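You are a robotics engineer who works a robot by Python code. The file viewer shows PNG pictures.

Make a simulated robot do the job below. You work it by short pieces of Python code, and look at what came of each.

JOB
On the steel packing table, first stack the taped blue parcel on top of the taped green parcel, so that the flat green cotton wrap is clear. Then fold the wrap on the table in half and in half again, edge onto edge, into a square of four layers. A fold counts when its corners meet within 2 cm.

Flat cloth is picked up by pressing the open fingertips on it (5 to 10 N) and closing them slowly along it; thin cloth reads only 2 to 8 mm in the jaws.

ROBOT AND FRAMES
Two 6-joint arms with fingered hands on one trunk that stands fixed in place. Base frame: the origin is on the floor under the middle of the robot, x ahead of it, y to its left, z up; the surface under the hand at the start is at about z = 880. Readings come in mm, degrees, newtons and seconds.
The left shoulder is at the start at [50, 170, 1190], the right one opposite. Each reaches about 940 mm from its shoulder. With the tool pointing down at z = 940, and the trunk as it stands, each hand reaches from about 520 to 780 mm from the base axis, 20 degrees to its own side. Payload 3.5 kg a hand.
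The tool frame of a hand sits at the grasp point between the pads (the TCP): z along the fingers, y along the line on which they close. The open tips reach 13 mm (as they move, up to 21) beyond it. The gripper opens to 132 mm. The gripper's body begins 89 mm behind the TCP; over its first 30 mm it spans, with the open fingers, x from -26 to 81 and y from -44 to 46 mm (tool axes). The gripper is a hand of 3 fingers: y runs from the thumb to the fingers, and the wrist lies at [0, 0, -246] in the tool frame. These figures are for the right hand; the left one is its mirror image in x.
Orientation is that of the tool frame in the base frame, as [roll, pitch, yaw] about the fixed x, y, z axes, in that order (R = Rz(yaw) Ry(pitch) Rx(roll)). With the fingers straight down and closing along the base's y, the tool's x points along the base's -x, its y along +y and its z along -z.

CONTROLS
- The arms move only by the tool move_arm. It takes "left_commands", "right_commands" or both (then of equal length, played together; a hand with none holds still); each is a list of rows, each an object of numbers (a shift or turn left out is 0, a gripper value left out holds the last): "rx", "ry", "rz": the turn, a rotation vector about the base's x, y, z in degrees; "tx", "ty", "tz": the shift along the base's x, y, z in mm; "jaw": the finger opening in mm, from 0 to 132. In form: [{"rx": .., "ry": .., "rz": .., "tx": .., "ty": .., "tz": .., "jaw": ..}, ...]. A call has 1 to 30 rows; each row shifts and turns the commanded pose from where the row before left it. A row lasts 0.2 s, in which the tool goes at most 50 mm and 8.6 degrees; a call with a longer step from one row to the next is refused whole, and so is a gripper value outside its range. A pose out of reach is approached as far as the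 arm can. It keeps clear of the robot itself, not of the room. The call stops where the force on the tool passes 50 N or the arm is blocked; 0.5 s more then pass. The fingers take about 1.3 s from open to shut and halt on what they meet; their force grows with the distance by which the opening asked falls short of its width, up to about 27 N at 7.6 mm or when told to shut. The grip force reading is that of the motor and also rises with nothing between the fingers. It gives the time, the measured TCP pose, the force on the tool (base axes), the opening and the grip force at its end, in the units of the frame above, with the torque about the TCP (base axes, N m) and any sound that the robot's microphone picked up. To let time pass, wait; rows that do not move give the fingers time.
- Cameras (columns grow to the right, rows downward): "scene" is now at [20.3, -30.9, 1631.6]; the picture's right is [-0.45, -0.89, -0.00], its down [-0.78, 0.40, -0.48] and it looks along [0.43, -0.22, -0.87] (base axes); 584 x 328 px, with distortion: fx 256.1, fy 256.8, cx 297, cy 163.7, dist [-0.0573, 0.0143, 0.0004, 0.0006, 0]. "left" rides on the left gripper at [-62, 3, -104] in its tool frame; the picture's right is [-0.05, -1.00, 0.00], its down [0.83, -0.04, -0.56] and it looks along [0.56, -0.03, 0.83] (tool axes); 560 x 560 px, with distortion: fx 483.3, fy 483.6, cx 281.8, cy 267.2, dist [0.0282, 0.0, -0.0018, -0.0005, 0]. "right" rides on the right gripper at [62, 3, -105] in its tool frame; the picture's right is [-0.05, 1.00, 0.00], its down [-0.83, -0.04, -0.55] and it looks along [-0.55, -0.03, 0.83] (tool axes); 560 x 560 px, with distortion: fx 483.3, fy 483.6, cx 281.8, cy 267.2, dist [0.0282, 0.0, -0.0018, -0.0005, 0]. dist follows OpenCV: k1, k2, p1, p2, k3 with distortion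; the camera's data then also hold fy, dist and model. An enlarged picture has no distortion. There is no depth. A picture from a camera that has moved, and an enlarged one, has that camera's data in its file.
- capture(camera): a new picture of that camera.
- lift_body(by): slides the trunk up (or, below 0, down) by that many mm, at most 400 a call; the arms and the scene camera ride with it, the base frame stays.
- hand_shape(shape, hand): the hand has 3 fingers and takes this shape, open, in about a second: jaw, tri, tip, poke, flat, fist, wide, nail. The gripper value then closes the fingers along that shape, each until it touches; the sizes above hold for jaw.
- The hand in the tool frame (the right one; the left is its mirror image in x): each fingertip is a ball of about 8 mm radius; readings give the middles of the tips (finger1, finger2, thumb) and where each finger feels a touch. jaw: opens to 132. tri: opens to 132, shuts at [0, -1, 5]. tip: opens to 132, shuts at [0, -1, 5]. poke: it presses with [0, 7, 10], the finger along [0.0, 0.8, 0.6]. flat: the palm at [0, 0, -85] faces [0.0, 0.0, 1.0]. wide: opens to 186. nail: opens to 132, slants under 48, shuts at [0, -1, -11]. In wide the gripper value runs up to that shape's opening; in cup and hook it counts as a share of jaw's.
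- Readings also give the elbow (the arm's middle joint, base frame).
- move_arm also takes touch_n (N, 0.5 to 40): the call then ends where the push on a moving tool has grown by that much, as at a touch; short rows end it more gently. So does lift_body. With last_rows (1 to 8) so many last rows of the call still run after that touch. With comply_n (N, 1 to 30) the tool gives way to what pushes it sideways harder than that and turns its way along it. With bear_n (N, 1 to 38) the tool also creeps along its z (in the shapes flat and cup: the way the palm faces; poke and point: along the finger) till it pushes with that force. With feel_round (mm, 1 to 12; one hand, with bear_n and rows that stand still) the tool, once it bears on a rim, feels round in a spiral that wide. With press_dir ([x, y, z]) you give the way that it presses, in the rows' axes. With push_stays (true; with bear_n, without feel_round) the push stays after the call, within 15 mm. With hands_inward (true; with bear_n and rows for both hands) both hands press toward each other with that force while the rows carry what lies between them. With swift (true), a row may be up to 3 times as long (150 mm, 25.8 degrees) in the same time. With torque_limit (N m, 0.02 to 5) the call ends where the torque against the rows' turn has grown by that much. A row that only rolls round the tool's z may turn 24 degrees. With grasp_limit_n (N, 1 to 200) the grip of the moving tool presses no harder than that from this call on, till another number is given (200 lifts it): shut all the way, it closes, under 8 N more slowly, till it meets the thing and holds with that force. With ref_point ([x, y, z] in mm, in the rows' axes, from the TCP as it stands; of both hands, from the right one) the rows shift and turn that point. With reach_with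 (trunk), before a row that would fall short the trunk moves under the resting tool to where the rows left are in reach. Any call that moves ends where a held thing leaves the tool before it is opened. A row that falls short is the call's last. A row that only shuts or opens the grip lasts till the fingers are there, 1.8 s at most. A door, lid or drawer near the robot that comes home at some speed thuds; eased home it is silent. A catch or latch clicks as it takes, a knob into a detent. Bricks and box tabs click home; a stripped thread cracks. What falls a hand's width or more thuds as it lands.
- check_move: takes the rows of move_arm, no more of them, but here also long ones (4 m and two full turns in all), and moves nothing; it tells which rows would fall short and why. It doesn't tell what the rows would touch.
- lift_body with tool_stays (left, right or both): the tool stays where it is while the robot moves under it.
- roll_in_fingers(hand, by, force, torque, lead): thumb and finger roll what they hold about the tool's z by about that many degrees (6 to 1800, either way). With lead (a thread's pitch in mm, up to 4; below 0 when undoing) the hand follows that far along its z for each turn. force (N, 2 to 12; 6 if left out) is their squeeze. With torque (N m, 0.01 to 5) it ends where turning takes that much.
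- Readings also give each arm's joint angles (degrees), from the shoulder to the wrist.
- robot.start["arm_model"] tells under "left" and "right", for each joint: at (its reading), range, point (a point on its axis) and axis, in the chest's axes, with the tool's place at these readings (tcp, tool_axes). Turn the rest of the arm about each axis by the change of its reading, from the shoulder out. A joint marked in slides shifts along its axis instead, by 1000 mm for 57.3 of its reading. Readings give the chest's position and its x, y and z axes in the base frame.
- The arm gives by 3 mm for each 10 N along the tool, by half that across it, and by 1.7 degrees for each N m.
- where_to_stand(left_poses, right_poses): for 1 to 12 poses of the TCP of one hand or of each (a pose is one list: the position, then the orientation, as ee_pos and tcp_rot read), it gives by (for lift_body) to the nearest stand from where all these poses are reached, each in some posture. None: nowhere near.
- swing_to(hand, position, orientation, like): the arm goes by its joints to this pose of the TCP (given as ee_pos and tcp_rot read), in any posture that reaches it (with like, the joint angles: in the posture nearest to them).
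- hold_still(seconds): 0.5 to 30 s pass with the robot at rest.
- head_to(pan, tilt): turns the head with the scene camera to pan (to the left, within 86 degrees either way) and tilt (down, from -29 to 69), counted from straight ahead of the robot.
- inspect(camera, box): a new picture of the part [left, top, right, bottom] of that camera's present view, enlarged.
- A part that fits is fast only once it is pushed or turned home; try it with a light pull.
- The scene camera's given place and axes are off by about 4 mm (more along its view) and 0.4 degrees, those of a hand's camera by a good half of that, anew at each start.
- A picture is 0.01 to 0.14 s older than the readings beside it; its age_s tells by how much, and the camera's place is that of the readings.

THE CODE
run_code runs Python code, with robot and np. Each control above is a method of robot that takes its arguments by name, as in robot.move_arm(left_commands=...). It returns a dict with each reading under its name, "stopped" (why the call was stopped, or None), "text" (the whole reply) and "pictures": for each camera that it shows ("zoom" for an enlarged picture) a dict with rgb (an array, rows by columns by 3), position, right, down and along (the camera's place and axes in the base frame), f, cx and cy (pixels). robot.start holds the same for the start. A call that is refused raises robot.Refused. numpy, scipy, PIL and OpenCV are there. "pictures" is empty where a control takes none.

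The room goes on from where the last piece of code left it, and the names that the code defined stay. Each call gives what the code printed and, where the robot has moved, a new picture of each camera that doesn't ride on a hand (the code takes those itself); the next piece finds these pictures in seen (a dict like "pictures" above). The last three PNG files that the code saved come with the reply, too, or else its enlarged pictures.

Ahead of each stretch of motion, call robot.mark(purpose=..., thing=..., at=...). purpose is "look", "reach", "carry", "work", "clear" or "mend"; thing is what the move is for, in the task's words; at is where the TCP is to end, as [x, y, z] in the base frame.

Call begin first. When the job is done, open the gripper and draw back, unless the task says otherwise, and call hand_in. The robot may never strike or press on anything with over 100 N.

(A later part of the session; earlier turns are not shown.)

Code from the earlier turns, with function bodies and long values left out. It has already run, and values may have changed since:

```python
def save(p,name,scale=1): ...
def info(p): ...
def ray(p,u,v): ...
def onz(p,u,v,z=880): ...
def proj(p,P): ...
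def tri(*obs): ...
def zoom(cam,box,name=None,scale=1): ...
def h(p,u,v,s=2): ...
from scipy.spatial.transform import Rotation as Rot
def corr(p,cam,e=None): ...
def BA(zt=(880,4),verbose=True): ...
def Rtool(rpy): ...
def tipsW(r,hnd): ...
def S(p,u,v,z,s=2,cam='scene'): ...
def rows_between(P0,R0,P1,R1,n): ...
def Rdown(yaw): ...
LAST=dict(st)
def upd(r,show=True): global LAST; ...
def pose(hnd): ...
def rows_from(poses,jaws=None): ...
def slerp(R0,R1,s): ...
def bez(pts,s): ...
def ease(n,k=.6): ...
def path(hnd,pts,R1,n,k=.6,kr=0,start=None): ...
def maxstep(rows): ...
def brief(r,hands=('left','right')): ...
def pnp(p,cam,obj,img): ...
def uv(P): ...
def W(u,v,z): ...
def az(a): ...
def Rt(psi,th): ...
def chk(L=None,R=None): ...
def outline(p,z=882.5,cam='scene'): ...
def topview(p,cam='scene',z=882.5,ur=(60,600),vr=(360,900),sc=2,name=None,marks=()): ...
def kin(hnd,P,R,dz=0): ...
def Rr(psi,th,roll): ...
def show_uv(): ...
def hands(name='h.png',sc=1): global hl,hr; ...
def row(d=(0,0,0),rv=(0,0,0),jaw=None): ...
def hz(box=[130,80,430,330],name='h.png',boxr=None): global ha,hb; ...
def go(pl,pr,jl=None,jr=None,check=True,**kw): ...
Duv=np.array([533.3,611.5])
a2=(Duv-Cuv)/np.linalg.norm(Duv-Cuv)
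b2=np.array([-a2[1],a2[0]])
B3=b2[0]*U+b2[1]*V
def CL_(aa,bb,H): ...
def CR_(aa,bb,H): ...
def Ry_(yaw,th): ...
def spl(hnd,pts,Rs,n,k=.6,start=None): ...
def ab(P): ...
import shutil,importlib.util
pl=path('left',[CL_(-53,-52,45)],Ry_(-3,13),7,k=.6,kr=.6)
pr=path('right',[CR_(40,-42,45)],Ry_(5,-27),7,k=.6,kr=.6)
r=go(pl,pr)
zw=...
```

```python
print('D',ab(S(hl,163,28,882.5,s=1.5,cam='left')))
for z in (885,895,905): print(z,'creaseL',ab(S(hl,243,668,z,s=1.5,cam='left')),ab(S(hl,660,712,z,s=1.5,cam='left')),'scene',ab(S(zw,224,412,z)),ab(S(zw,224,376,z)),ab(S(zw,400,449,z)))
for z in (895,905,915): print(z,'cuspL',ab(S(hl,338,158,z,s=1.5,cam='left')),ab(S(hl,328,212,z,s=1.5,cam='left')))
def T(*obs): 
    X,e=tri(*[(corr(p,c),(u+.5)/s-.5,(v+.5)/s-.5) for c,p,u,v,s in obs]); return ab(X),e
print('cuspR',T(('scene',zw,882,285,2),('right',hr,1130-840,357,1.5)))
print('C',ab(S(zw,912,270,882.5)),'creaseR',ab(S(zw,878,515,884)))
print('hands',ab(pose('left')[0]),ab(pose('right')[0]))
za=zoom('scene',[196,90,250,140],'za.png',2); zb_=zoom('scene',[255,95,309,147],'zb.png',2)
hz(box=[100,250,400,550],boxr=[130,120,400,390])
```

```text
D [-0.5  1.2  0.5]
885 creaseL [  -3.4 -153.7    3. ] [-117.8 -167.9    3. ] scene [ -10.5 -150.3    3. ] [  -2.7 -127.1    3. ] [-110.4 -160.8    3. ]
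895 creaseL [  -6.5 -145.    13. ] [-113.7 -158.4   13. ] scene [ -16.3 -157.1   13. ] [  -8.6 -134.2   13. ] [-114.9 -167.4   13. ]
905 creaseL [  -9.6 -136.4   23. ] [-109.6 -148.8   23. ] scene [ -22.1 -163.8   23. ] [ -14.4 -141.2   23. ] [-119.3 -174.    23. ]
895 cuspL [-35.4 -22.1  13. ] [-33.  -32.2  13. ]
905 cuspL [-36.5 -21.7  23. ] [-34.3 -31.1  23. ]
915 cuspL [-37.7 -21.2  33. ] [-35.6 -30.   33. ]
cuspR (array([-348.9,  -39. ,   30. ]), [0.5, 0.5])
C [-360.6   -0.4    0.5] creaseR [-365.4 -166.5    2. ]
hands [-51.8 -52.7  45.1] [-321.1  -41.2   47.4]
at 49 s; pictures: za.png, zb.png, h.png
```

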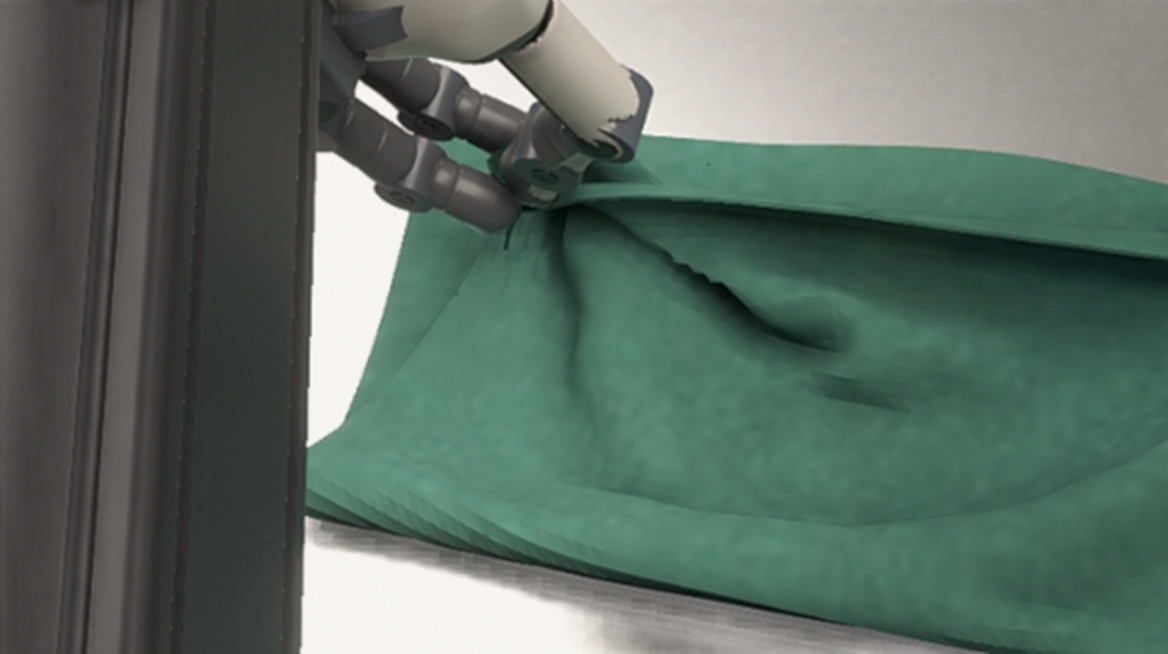

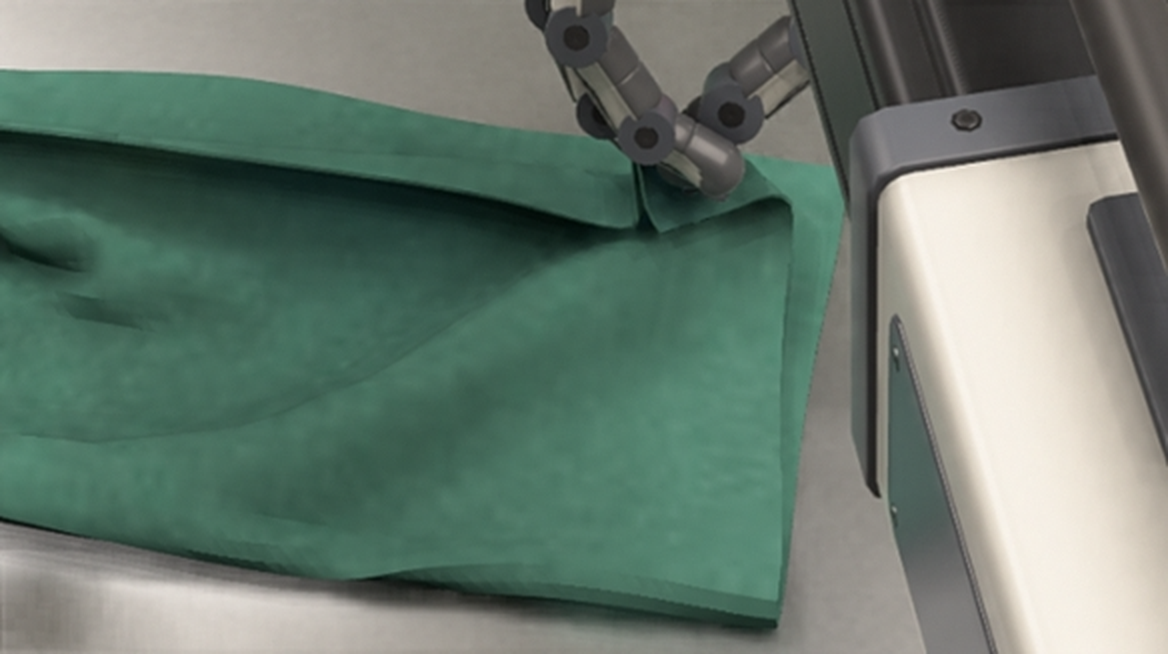

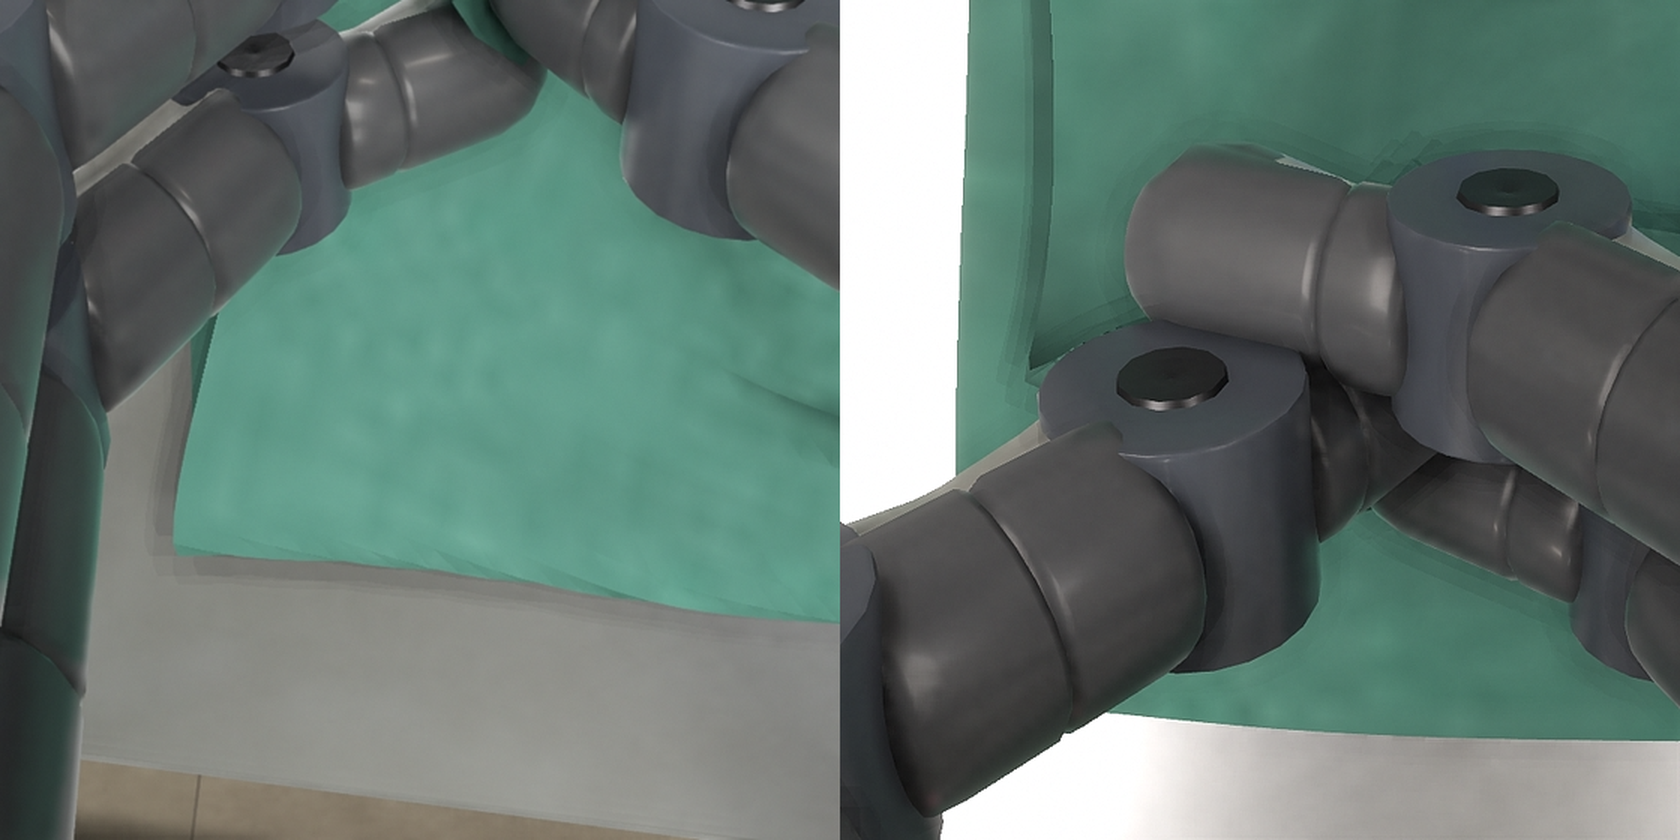

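```python
bhl=[(-115,105),(-170,145),(-205,140),(-185,122),(-150,88),(-115,57),(-88,43)]
bhr=[(-100,108),(-155,152),(-188,155),(-165,135),(-128,100),(-88,64),(-52,45)]
thl=[5,0,-5,-7,-5,0,3]; thr=[-19,-12,-11,-13,-18,-24,-29]
pl=spl('left',[CL_(-50,b,H) for b,H in bhl],[Ry_(3,t) for t in thl],22,k=.3)
pr=spl('right',[CR_(46,b,H) for b,H in bhr],[Ry_(0,t) for t in thr],22,k=.3)
print([kin('left',*p) for p in pl][::3],[kin('right',*p) for p in pr][::3],[round(np.linalg.norm(a[0]-b[0])) for a,b in zip(pl,pr)])
robot.mark(purpose='mend',thing='first fold of the green cotton wrap',at=list(CL_(-50,-88,43)))
r=go(pl,pr)
if r:
    hands(sc=1.5); zw=zoom('scene',[180,70,330,165],'zw.png',2)
    _=topview(zw,ur=(100,580),vr=(400,720),sc=2.4,z=886,name='top.png')
```

```text
[(672, 76), (652, 86), (627, 96), (606, 101), (626, 102), (652, 97), (665, 90), (676, 86)] [(658, 112), (593, 111), (523, 110), (476, 110), (492, 109), (542, 109), (600, 110), (646, 112)] [270, 269, 267, 267, 266, 266, 266, 266, 266, 267, 267, 267, 267, 267, 267, 267, 267, 267, 267, 267, 267, 268, 268]
[(np.float64(24.60194915211416), np.float64(2.826851140520729)), (np.float64(24.556218306432772), np.float64(2.589709834298902))]
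t 53.8 stopped None
  left {'ee_pos': [708.0, -39.2, 926.2], 'tcp_rot': [-179.5, 2.9, 147.6], 'wrist_force': [0.5, -0.2, 0.1], 'moment': [0.03, 0.01, 0.01], 'opening': 4.8, 'finger_force': 27.5, 'fingertips': [[-12.1, 5.2, 2.6], [12.3, 3.7, 3.6], [0.3, -6.5, 0.4]]}
  right {'ee_pos': [585.3, -275.9, 924.7], 'tcp_rot': [-179.4, -29.0, 144.5], 'wrist_force': [-0.6, 0.2, 0.1], 'moment': [-0.02, -0.04, 0.03], 'opening': 0.1, 'finger_force': 26.9, 'fingertips': [[11.6, -8.8, -1.8], [-12.2, 8.1, 4.1], [-0.3, 1.3, 0.3]]}
   left_joint angles: [-17.2, 88.6, 0.0, 14.8, 1.1, -85.8, 74.7] | right_joint angles: [15.4, 85.9, 0.0, 13.6, 9.9, -113.1, -68.3] | left joints allow a turn about the tool's z of: [240.0, -90.0] | right joints allow a turn about the tool's z of: [240.0, -100.0]
left [468.3 532.5 926.2] tips [array([475.9, 543.3, 924.2]), array([469.3, 519.9, 922. ]), array([461.9, 533.5, 925.8])]
right [213.5 610.8 924.7] tips [array([203.3, 603.1, 932. ]), array([222.8, 618.1, 915.1]), array([214.8, 610.8, 924.3])]
at 54 s; pictures: scene, h.png, zw.png, top.png
```

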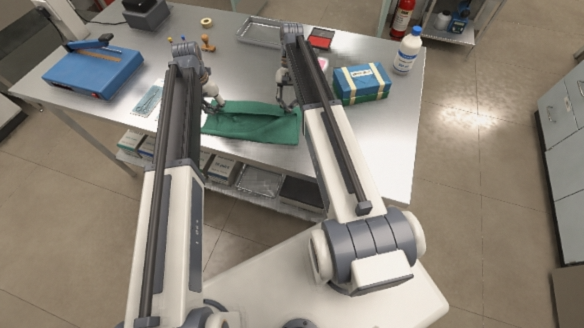

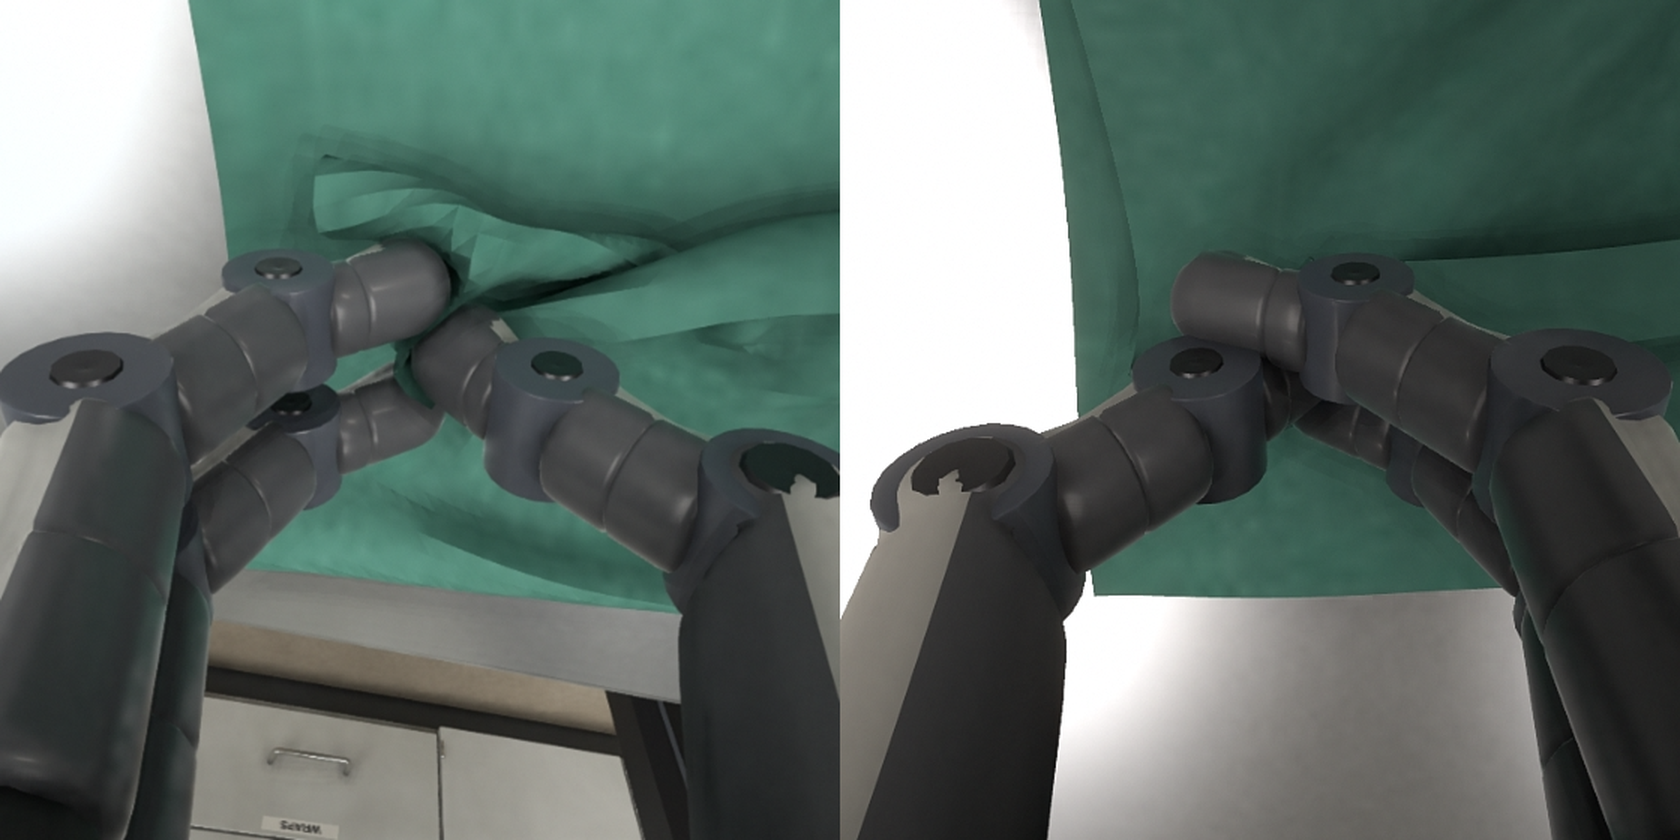

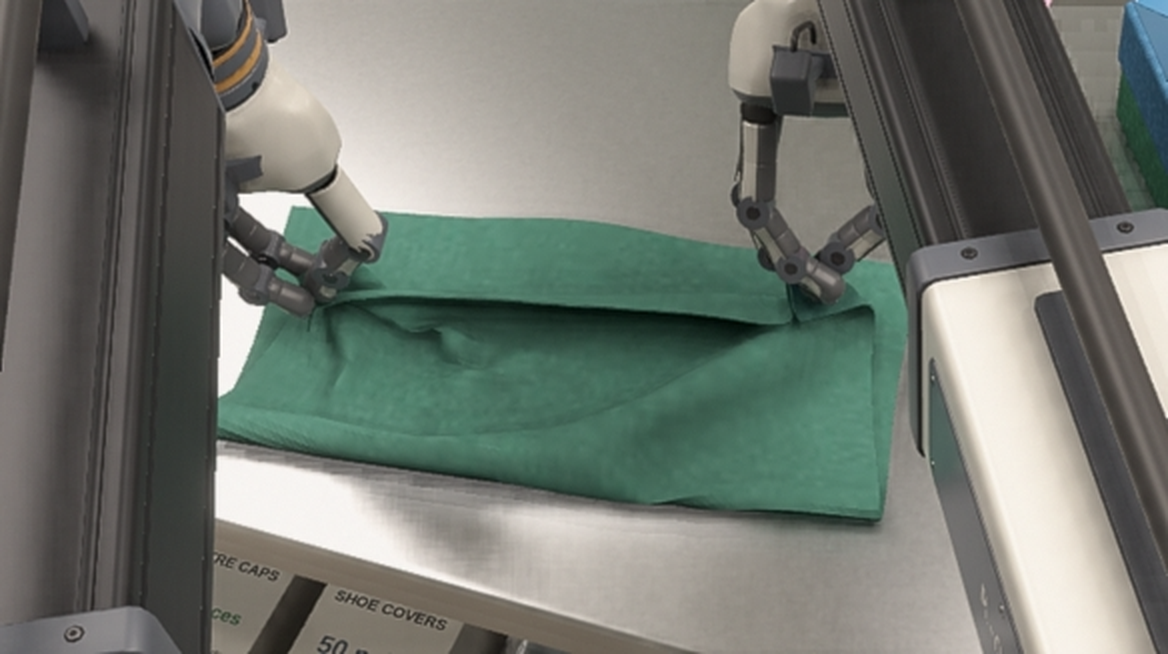

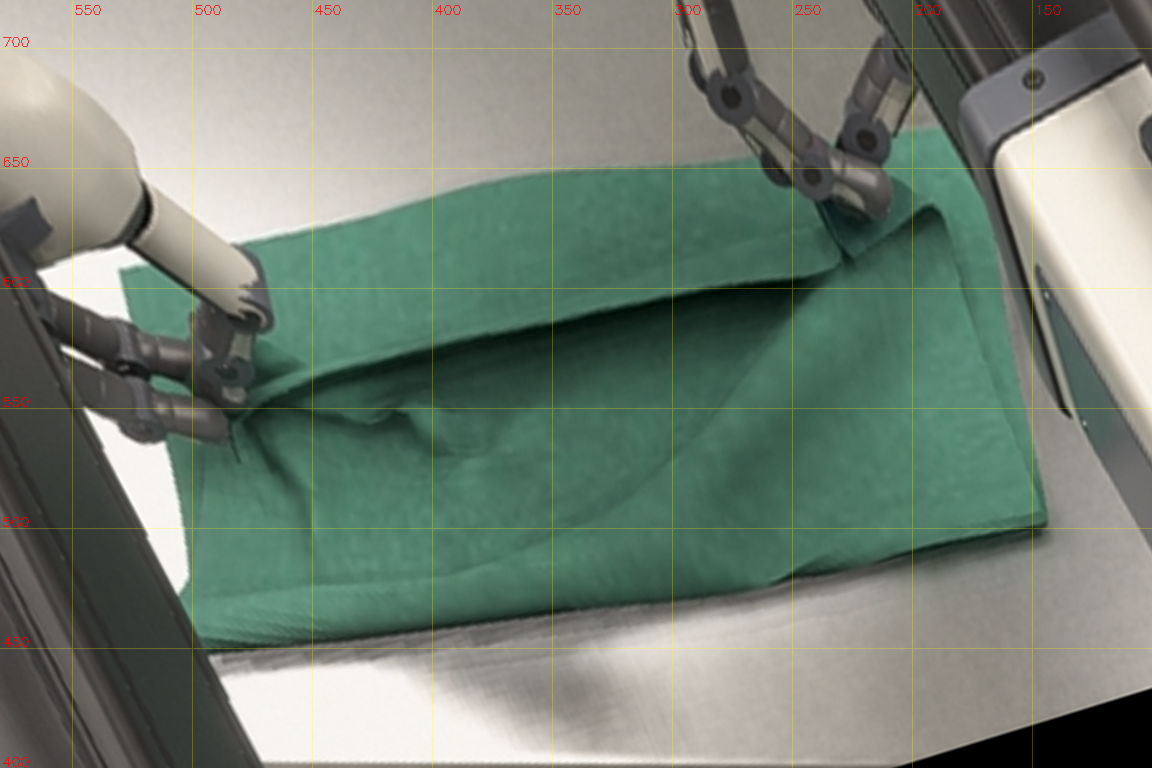

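```python
robot.mark(purpose='clear',thing='right corner of the green cotton wrap',at=list(CR_(40,-45,85)))
r=brief(robot.move_arm(right_commands=[dict(jaw=36)]),['right'])
zw0=zoom('scene',[180,70,330,165],'zw0.png',2)
pr=path('right',[CR_(40,-50,85)],Ry_(0,-20),4,k=.5)
r=go(None,pr)
hands(sc=1.5); zw=zoom('scene',[180,70,330,165],'zw.png',2)
```

```text
t 55.0 stopped None
  right {'ee_pos': [585.5, -276.2, 924.3], 'tcp_rot': [-179.6, -29.1, 144.6], 'wrist_force': [0.6, 0.2, 0.4], 'moment': [-0.01, 0.0, 0.02], 'opening': 36.8, 'finger_force': 0.1, 'fingertips': [[11.8, 26.5, 4.7], [-12.6, 27.7, 5.6], [-0.3, -27.6, 4.6]]}
   left_mean force: [-0.06, -0.23, -0.21] | left_joint angles: [-17.2, 88.6, 0.0, 14.8, 1.1, -85.8, 74.7] | right_mean force: [-0.17, 0.22, 0.17] | right_joint angles: [15.4, 85.8, 0.0, 13.7, 10.0, -113.1, -68.3] | right joints allow a turn about the tool's z of: [240.0, -100.0]
[(np.float64(12.801644294866868), np.float64(2.2769120548634185))]
t 56.2 stopped None
  left {'ee_pos': [707.9, -39.0, 926.2], 'tcp_rot': [-179.5, 2.9, 147.6], 'wrist_force': [0.2, 0.1, -0.2], 'moment': [-0.02, -0.01, 0.03], 'opening': 4.8, 'finger_force': 26.8, 'fingertips': [[-12.1, 5.2, 2.6], [12.3, 3.7, 3.6], [0.3, -6.5, 0.4]]}
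  right {'ee_pos': [584.9, -281.3, 969.8], 'tcp_rot': [-180.0, -20.2, 144.7], 'wrist_force': [-0.1, 0.0, -0.1], 'moment': [-0.01, 0.03, 0.03], 'opening': 36.7, 'finger_force': 0.1, 'fingertips': [[11.8, 26.5, 4.7], [-12.4, 26.1, 4.8], [0.4, -26.4, 4.0]]}
   left_joint angles: [-17.2, 88.6, 0.0, 14.8, 1.1, -85.9, 74.7] | right_joint angles: [15.0, 91.1, 0.0, 11.7, 7.3, -109.9, -68.2] | right joints allow a turn about the tool's z of: [240.0, -100.0]
left [468.4 532.2 926.2] tips [array([476. , 543.1, 924.2]), array([469.4, 519.6, 922. ]), array([461.9, 533.3, 925.8])]
right [209.3 614.3 969.8] tips [array([233.5, 597.6, 969.5]), array([236.7, 620. , 961. ]), array([183. , 616.8, 966.2])]
at 56 s; pictures: scene, zw0.png, h.png, zw.png
```

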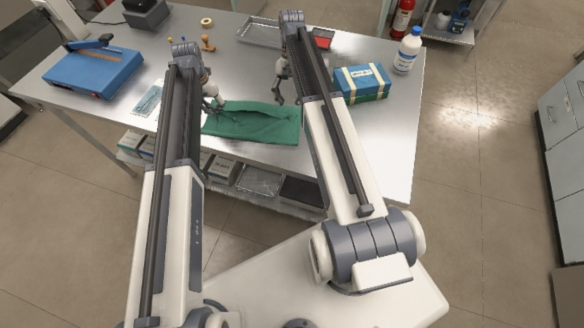

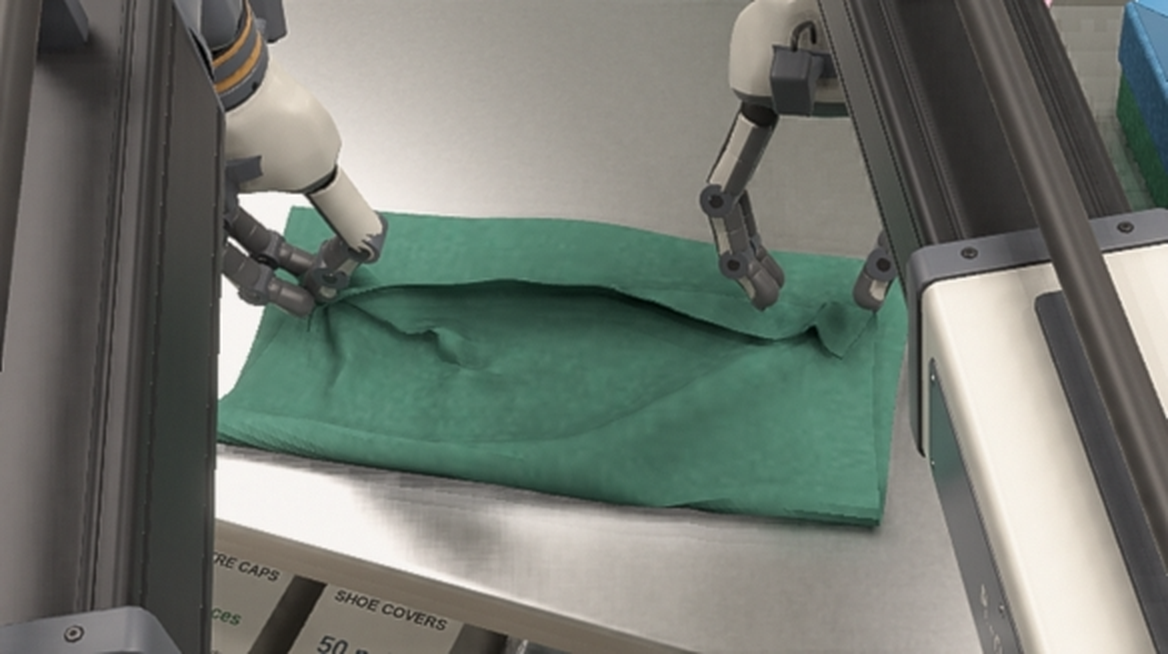

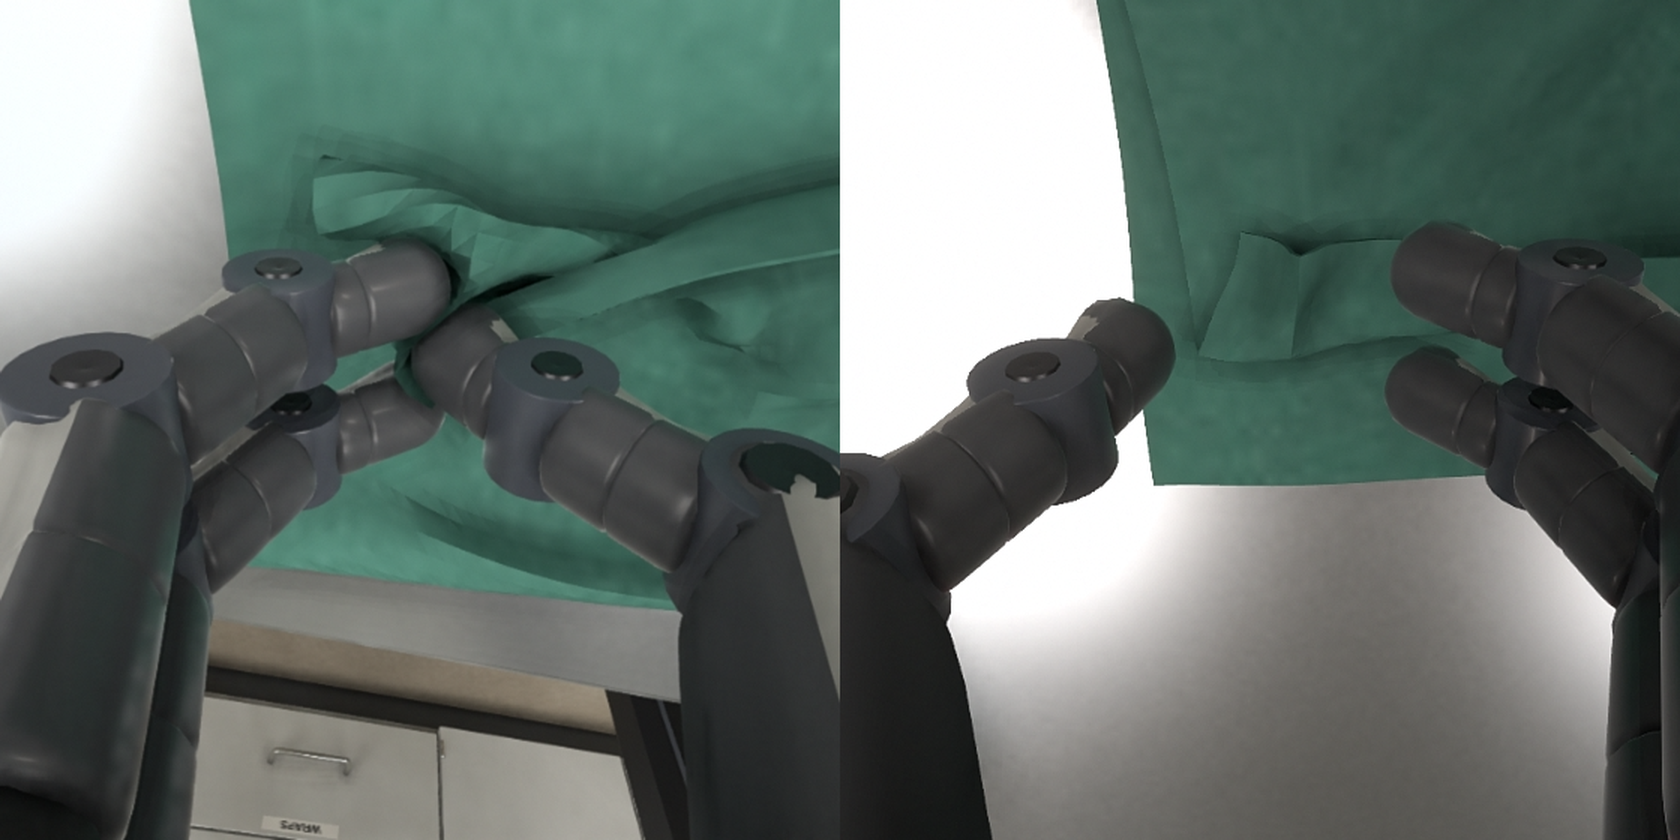

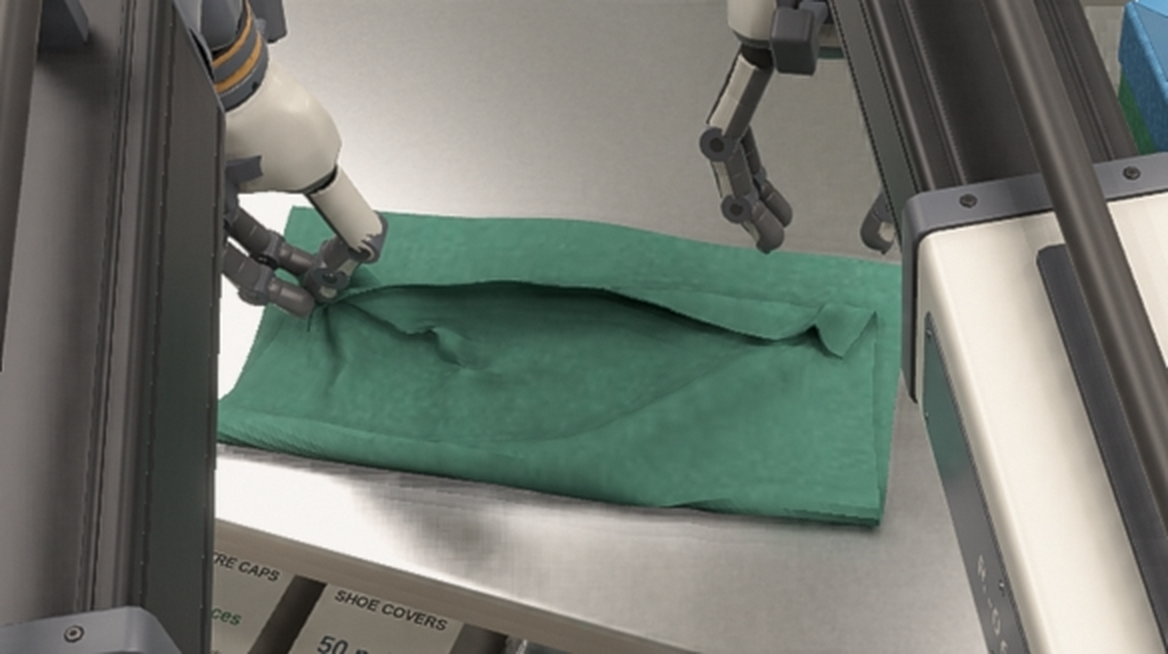

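```python
zb_=zoom('scene',[245,95,305,135],'zb.png',2)
hr2=zoom('right',[180,90,440,350],'r.png',2)
_=topview(zw,ur=(100,580),vr=(400,720),sc=2.4,z=888,name='top.png')
print('corner',T(('scene',zw,842,357,2),('right',hr,1241-840,233,1.5)))
print('cusp',T(('scene',zw,877,312,2),('right',hr,1199-840,357,1.5)))
print('tent',T(('scene',zw,816,326,2),('right',hr,1298-840,255,1.5)))
print('C',ab(S(hr,1154-840,485,882.5,s=1.5,cam='right')))
```

```text
corner (array([-331. ,  -68.5,    2.6]), [0.4, 0.4])
cusp (array([-345.1,  -34.7,    2.1]), [0.6, 0.6])
tent (array([-316.2,  -62.6,   19. ]), [0.6, 0.6])
C [-360.9    3.6    0.5]
at 56 s; pictures: zb.png, r.png, top.png
```

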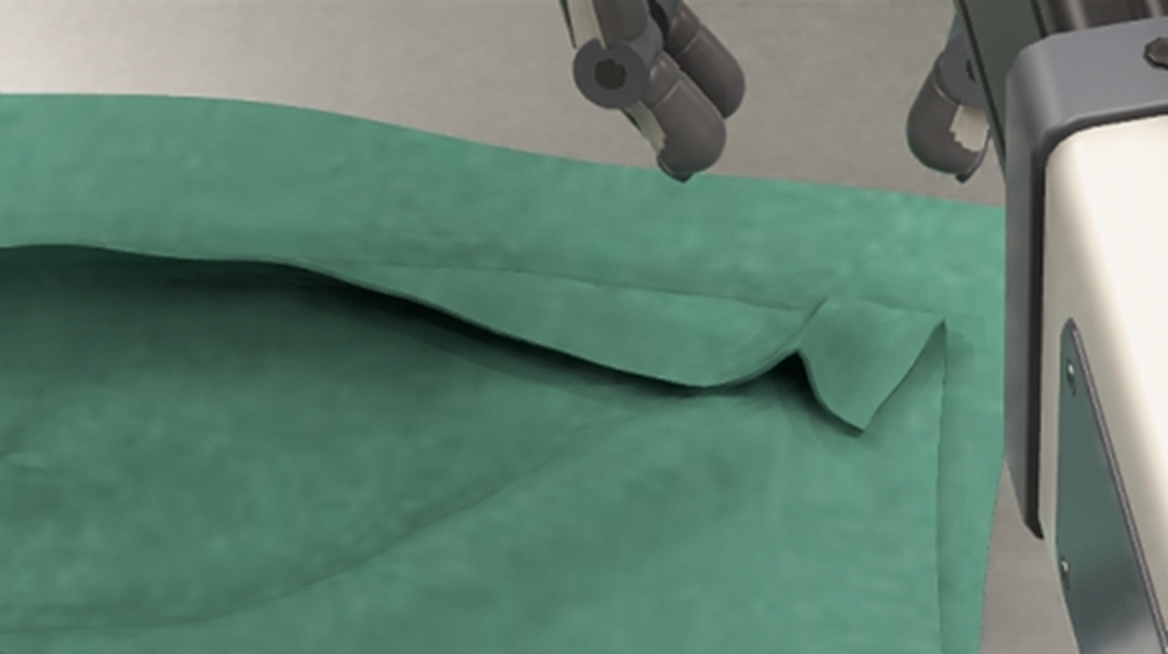

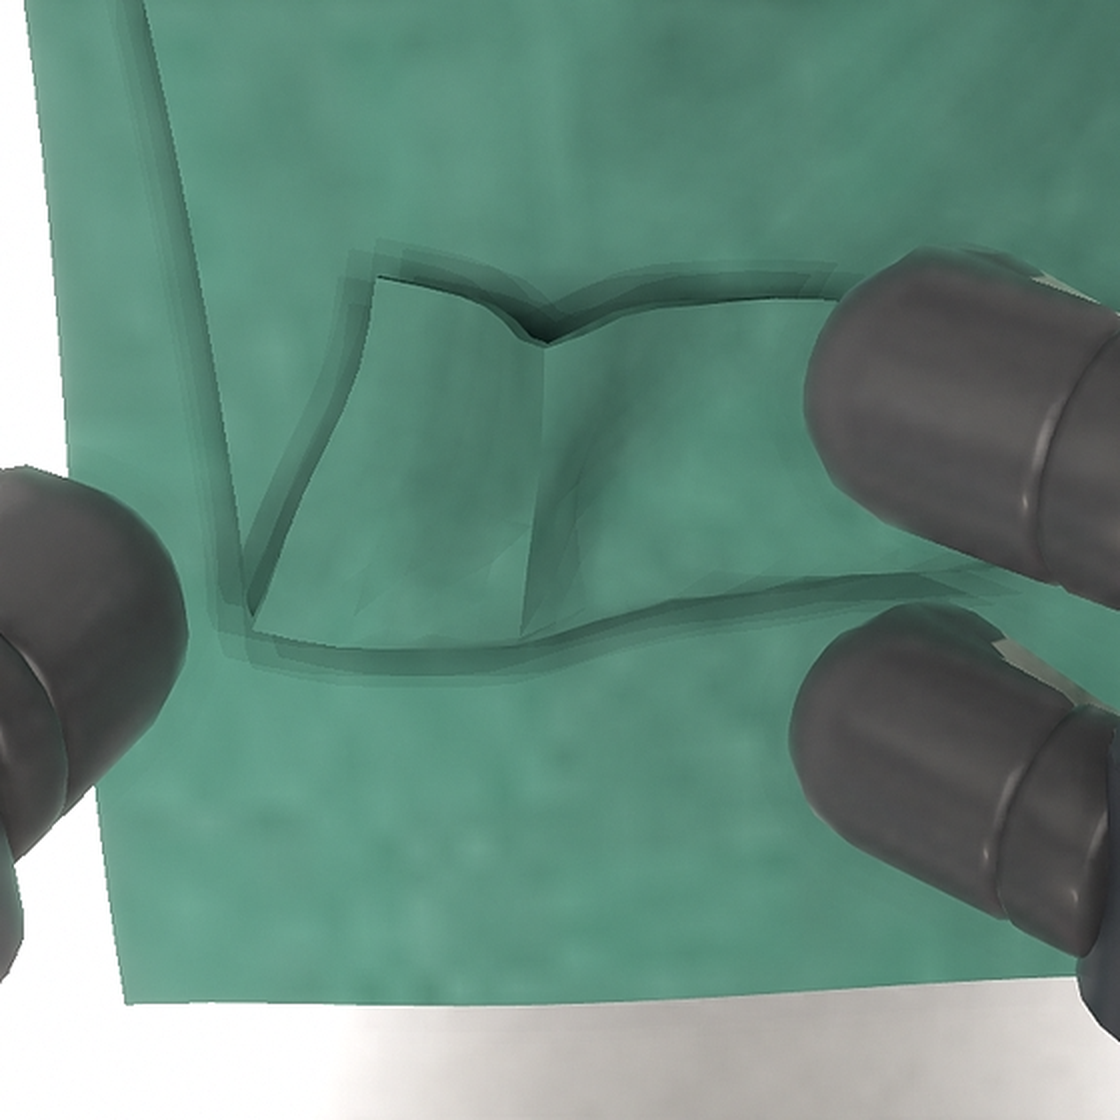

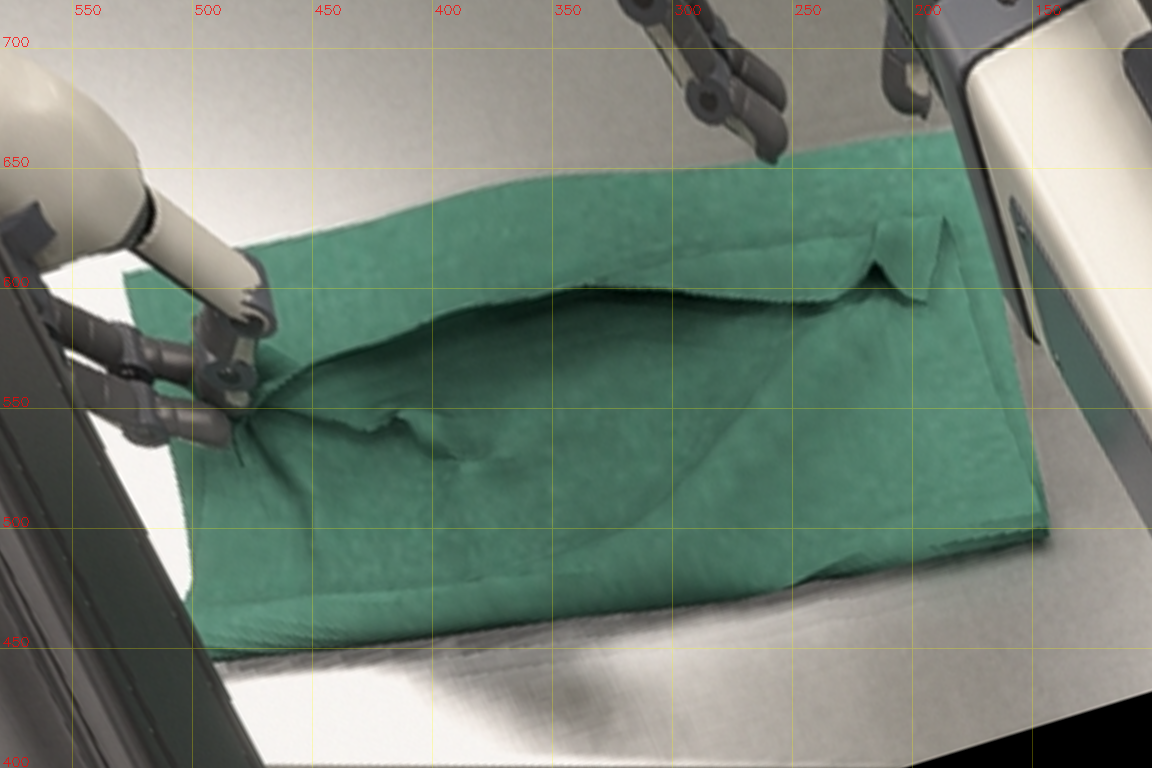

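```python
def AB(aa,bb,z): return W(*(Duv+aa*a2+bb*b2),z)
def Rroll(roll,th=0,yaw=0): return Rot.from_rotvec(B3*np.radians(roll)).as_matrix()@Ry_(yaw,th)
def by_tip(P,R,off): return (np.array(P)-R@np.array(off,float),R)
FO=(0,45.5,5.3)
wp=[by_tip(AB(-235,-85,950),Rroll(-8,-8),FO),by_tip(AB(-203,-100,925),Rroll(-12),FO),by_tip(AB(-200,-96,898),Rroll(-12),FO),by_tip(AB(-203,-66,895.5),Rroll(-13),FO),by_tip(AB(-210,-38,895),Rroll(-15),FO)]
pr=spl('right',[w[0] for w in wp],[w[1] for w in wp],16,k=.4)
print([np.round(ab(p[0]+p[1]@np.array(FO))).tolist() for p in pr],[kin('right',*p) for p in pr][::3])
print(robot.check_move(right_commands=rows_from(pr))['text'])
```

```text
[[-275.0, -51.0, 83.0], [-266.0, -59.0, 80.0], [-256.0, -68.0, 77.0], [-245.0, -78.0, 72.0], [-233.0, -87.0, 67.0], [-220.0, -93.0, 59.0], [-208.0, -98.0, 50.0], [-201.0, -101.0, 39.0], [-199.0, -101.0, 28.0], [-200.0, -98.0, 18.0], [-201.0, -90.0, 13.0], [-202.0, -79.0, 13.0], [-203.0, -68.0, 13.0], [-204.0, -58.0, 14.0], [-206.0, -50.0, 14.0], [-208.0, -43.0, 13.0], [-210.0, -38.0, 13.0]] [(625, 110), (588, 104), (567, 97), (570, 94), (595, 94), (616, 95)]
every row is in reach
right fingertips at the last pose, as now bent (base frame): [[636.0, -207.0, 900.0], [655.0, -221.0, 900.0], [616.0, -255.0, 914.0]]
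at 56 s; pictures: scene
```

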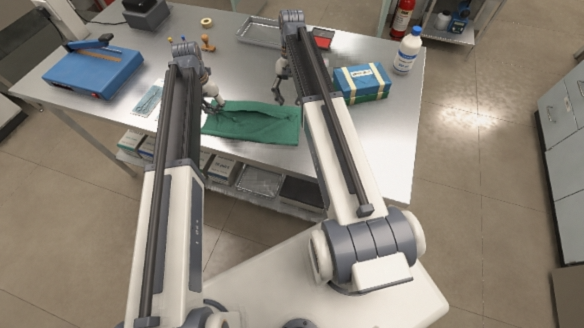

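```python
robot.mark(purpose='mend',thing='folded-back edge of the green cotton wrap',at=list(pr[-1][0]))
r=go(None,pr,jr=[48,60,70,75]+[75]*12,check=False)
print([ab(t) for t in tipsW(LAST,'right')])
def look():
    global zw
    hands(sc=1.5); zw=zoom('scene',[180,70,330,165],'zw.png',2)
look()
```

```text
[(np.float64(16.259007105413648), np.float64(4.186227650844612))]
t 59.7 stopped None
  left {'ee_pos': [708.1, -38.9, 926.1], 'tcp_rot': [-179.5, 2.9, 147.6], 'wrist_force': [0.1, -0.3, -0.3], 'moment': [-0.02, -0.01, -0.01], 'opening': 4.8, 'finger_force': 27.1, 'fingertips': [[-12.1, 5.2, 2.6], [12.3, 3.7, 3.6], [0.3, -6.5, 0.4]]}
  right {'ee_pos': [632.0, -231.1, 909.7], 'tcp_rot': [-165.2, 0.0, 144.5], 'wrist_force': [0.2, -0.3, 0.3], 'moment': [-0.01, -0.02, 0.01], 'opening': 74.8, 'finger_force': 0.0, 'fingertips': [[12.6, 45.1, 5.1], [-12.4, 46.3, 4.4], [-0.2, -47.3, 4.5]]}
   left_joint angles: [-17.2, 88.6, 0.0, 14.8, 1.1, -85.8, 74.7] | right_joint angles: [0.9, 86.3, 0.0, 11.3, -12.2, -94.6, -55.7] | right joints allow a turn about the tool's z of: [220.0, -110.0]
left [468.6 532.3 926.1] tips [array([476.2, 543.2, 924.1]), array([469.6, 519.7, 921.9]), array([462.2, 533.4, 925.7])]
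right [278.1 612.8 909.7] tips [array([318. , 593.7, 893.2]), array([323.2, 618.2, 893.6]), array([231.9, 620.3, 917.4])]
[array([-209.7,  -51.9,   11.2]), array([-208.5,  -26.9,   11.6]), array([-299. ,  -39.4,   35.4])]
at 60 s; pictures: scene, h.png, zw.png
```

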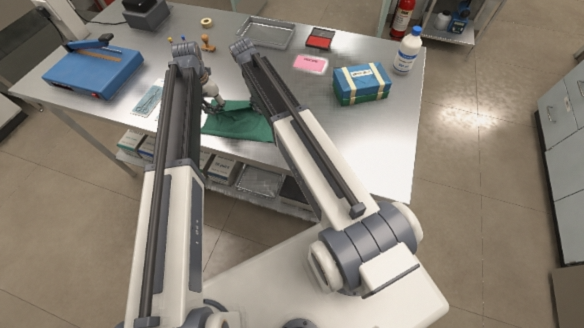

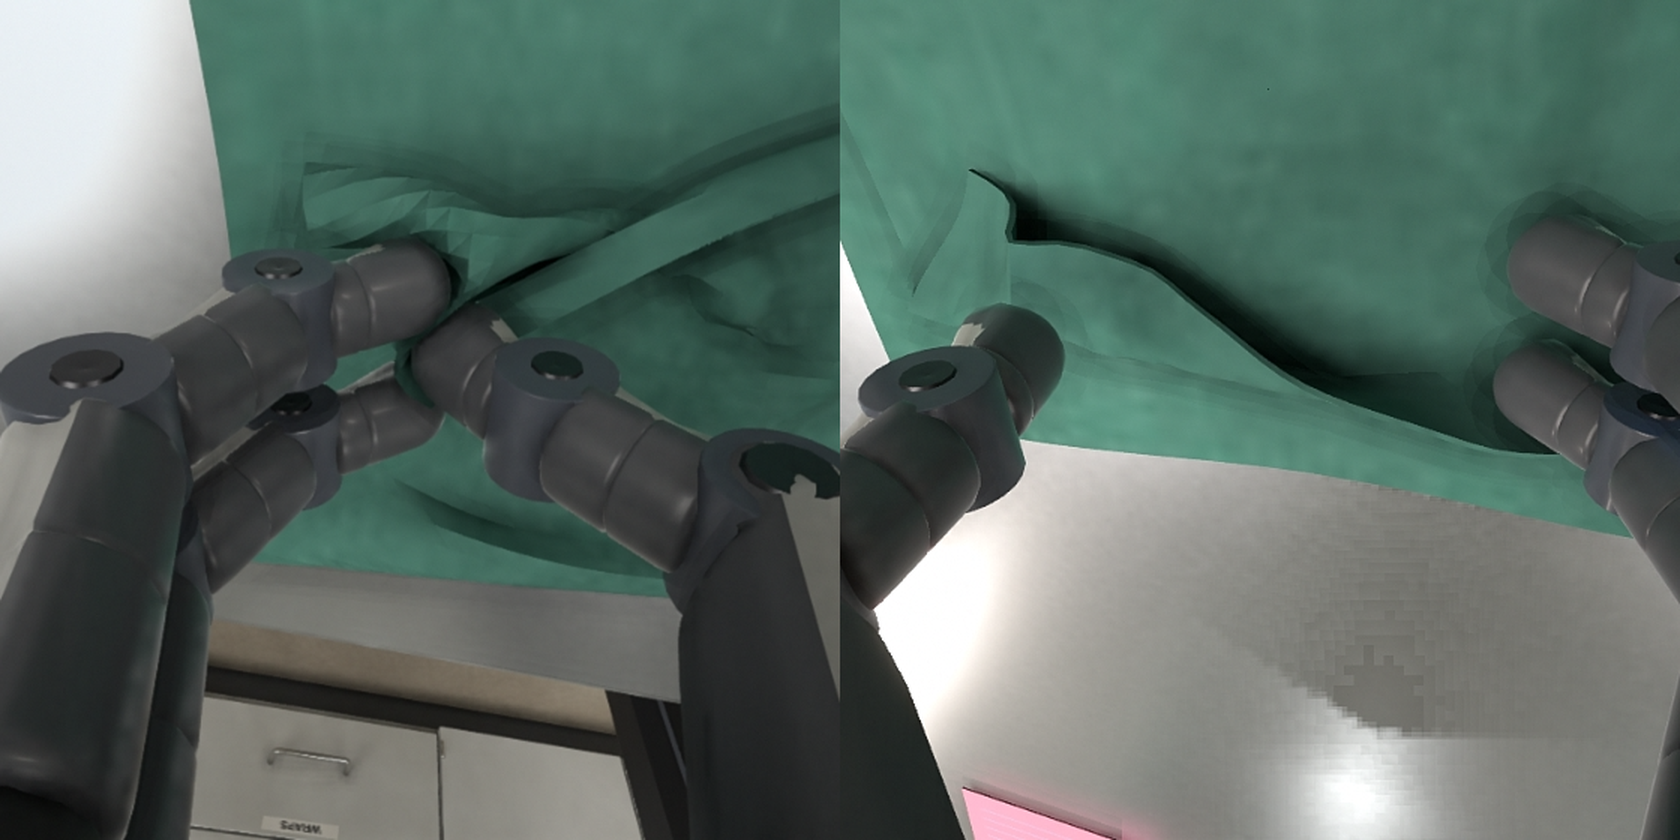

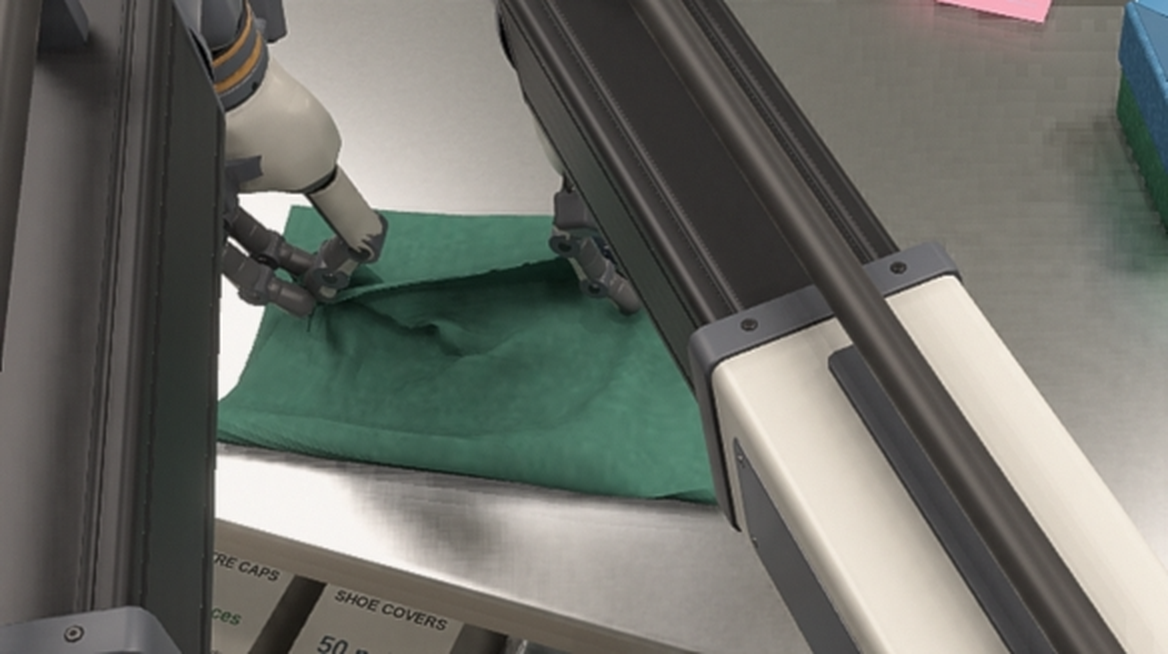

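```python
wp=[by_tip(AB(-250,-32,895),Rroll(-18),FO),by_tip(AB(-295,-28,895),Rroll(-21),FO),by_tip(AB(-335,-22,895),Rroll(-22),FO)]
pr=spl('right',[w[0] for w in wp],[w[1] for w in wp],12,k=.4)
robot.mark(purpose='mend',thing='folded-back edge of the green cotton wrap',at=list(pr[-1][0]))
r=go(None,pr)
print([ab(t) for t in tipsW(LAST,'right')]); look()
```

```text
[(np.float64(13.328854724814585), np.float64(0.9835020566319563))]
t 62.8 stopped None
  left {'ee_pos': [708.3, -39.0, 926.0], 'tcp_rot': [-179.5, 2.9, 147.6], 'wrist_force': [-0.4, -0.8, -0.7], 'moment': [-0.01, 0.01, -0.02], 'opening': 4.8, 'finger_force': 27.0, 'fingertips': [[-12.1, 5.2, 2.6], [12.3, 3.7, 3.6], [0.3, -6.5, 0.4]]}
  right {'ee_pos': [574.5, -343.8, 916.8], 'tcp_rot': [-158.1, -0.1, 144.7], 'wrist_force': [-0.4, 0.7, 0.0], 'moment': [0.0, 0.0, 0.0], 'opening': 74.8, 'finger_force': 0.0, 'fingertips': [[12.6, 45.1, 5.1], [-12.4, 46.3, 4.4], [-0.2, -47.3, 4.5]]}
   left_joint angles: [-17.2, 88.6, 0.0, 14.8, 1.1, -85.8, 74.7] | right_joint angles: [9.7, 85.8, 0.0, 9.6, -19.7, -95.3, -64.6] | right joints allow a turn about the tool's z of: [230.0, -100.0]
left [468.6 532.5 926. ] tips [array([476.3, 543.4, 924. ]), array([469.7, 519.9, 921.8]), array([462.2, 533.6, 925.6])]
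right [157.5 650.7 916.8] tips [array([194.9, 631.9, 895.3]), array([200.2, 656.3, 895.4]), array([112.5, 658.2, 930.3])]
[array([-337.3,  -33.9,   13.3]), array([-336. ,   -8.9,   13.4]), array([-422.9,  -21. ,   48.3])]
at 63 s; pictures: scene, h.png, zw.png
```

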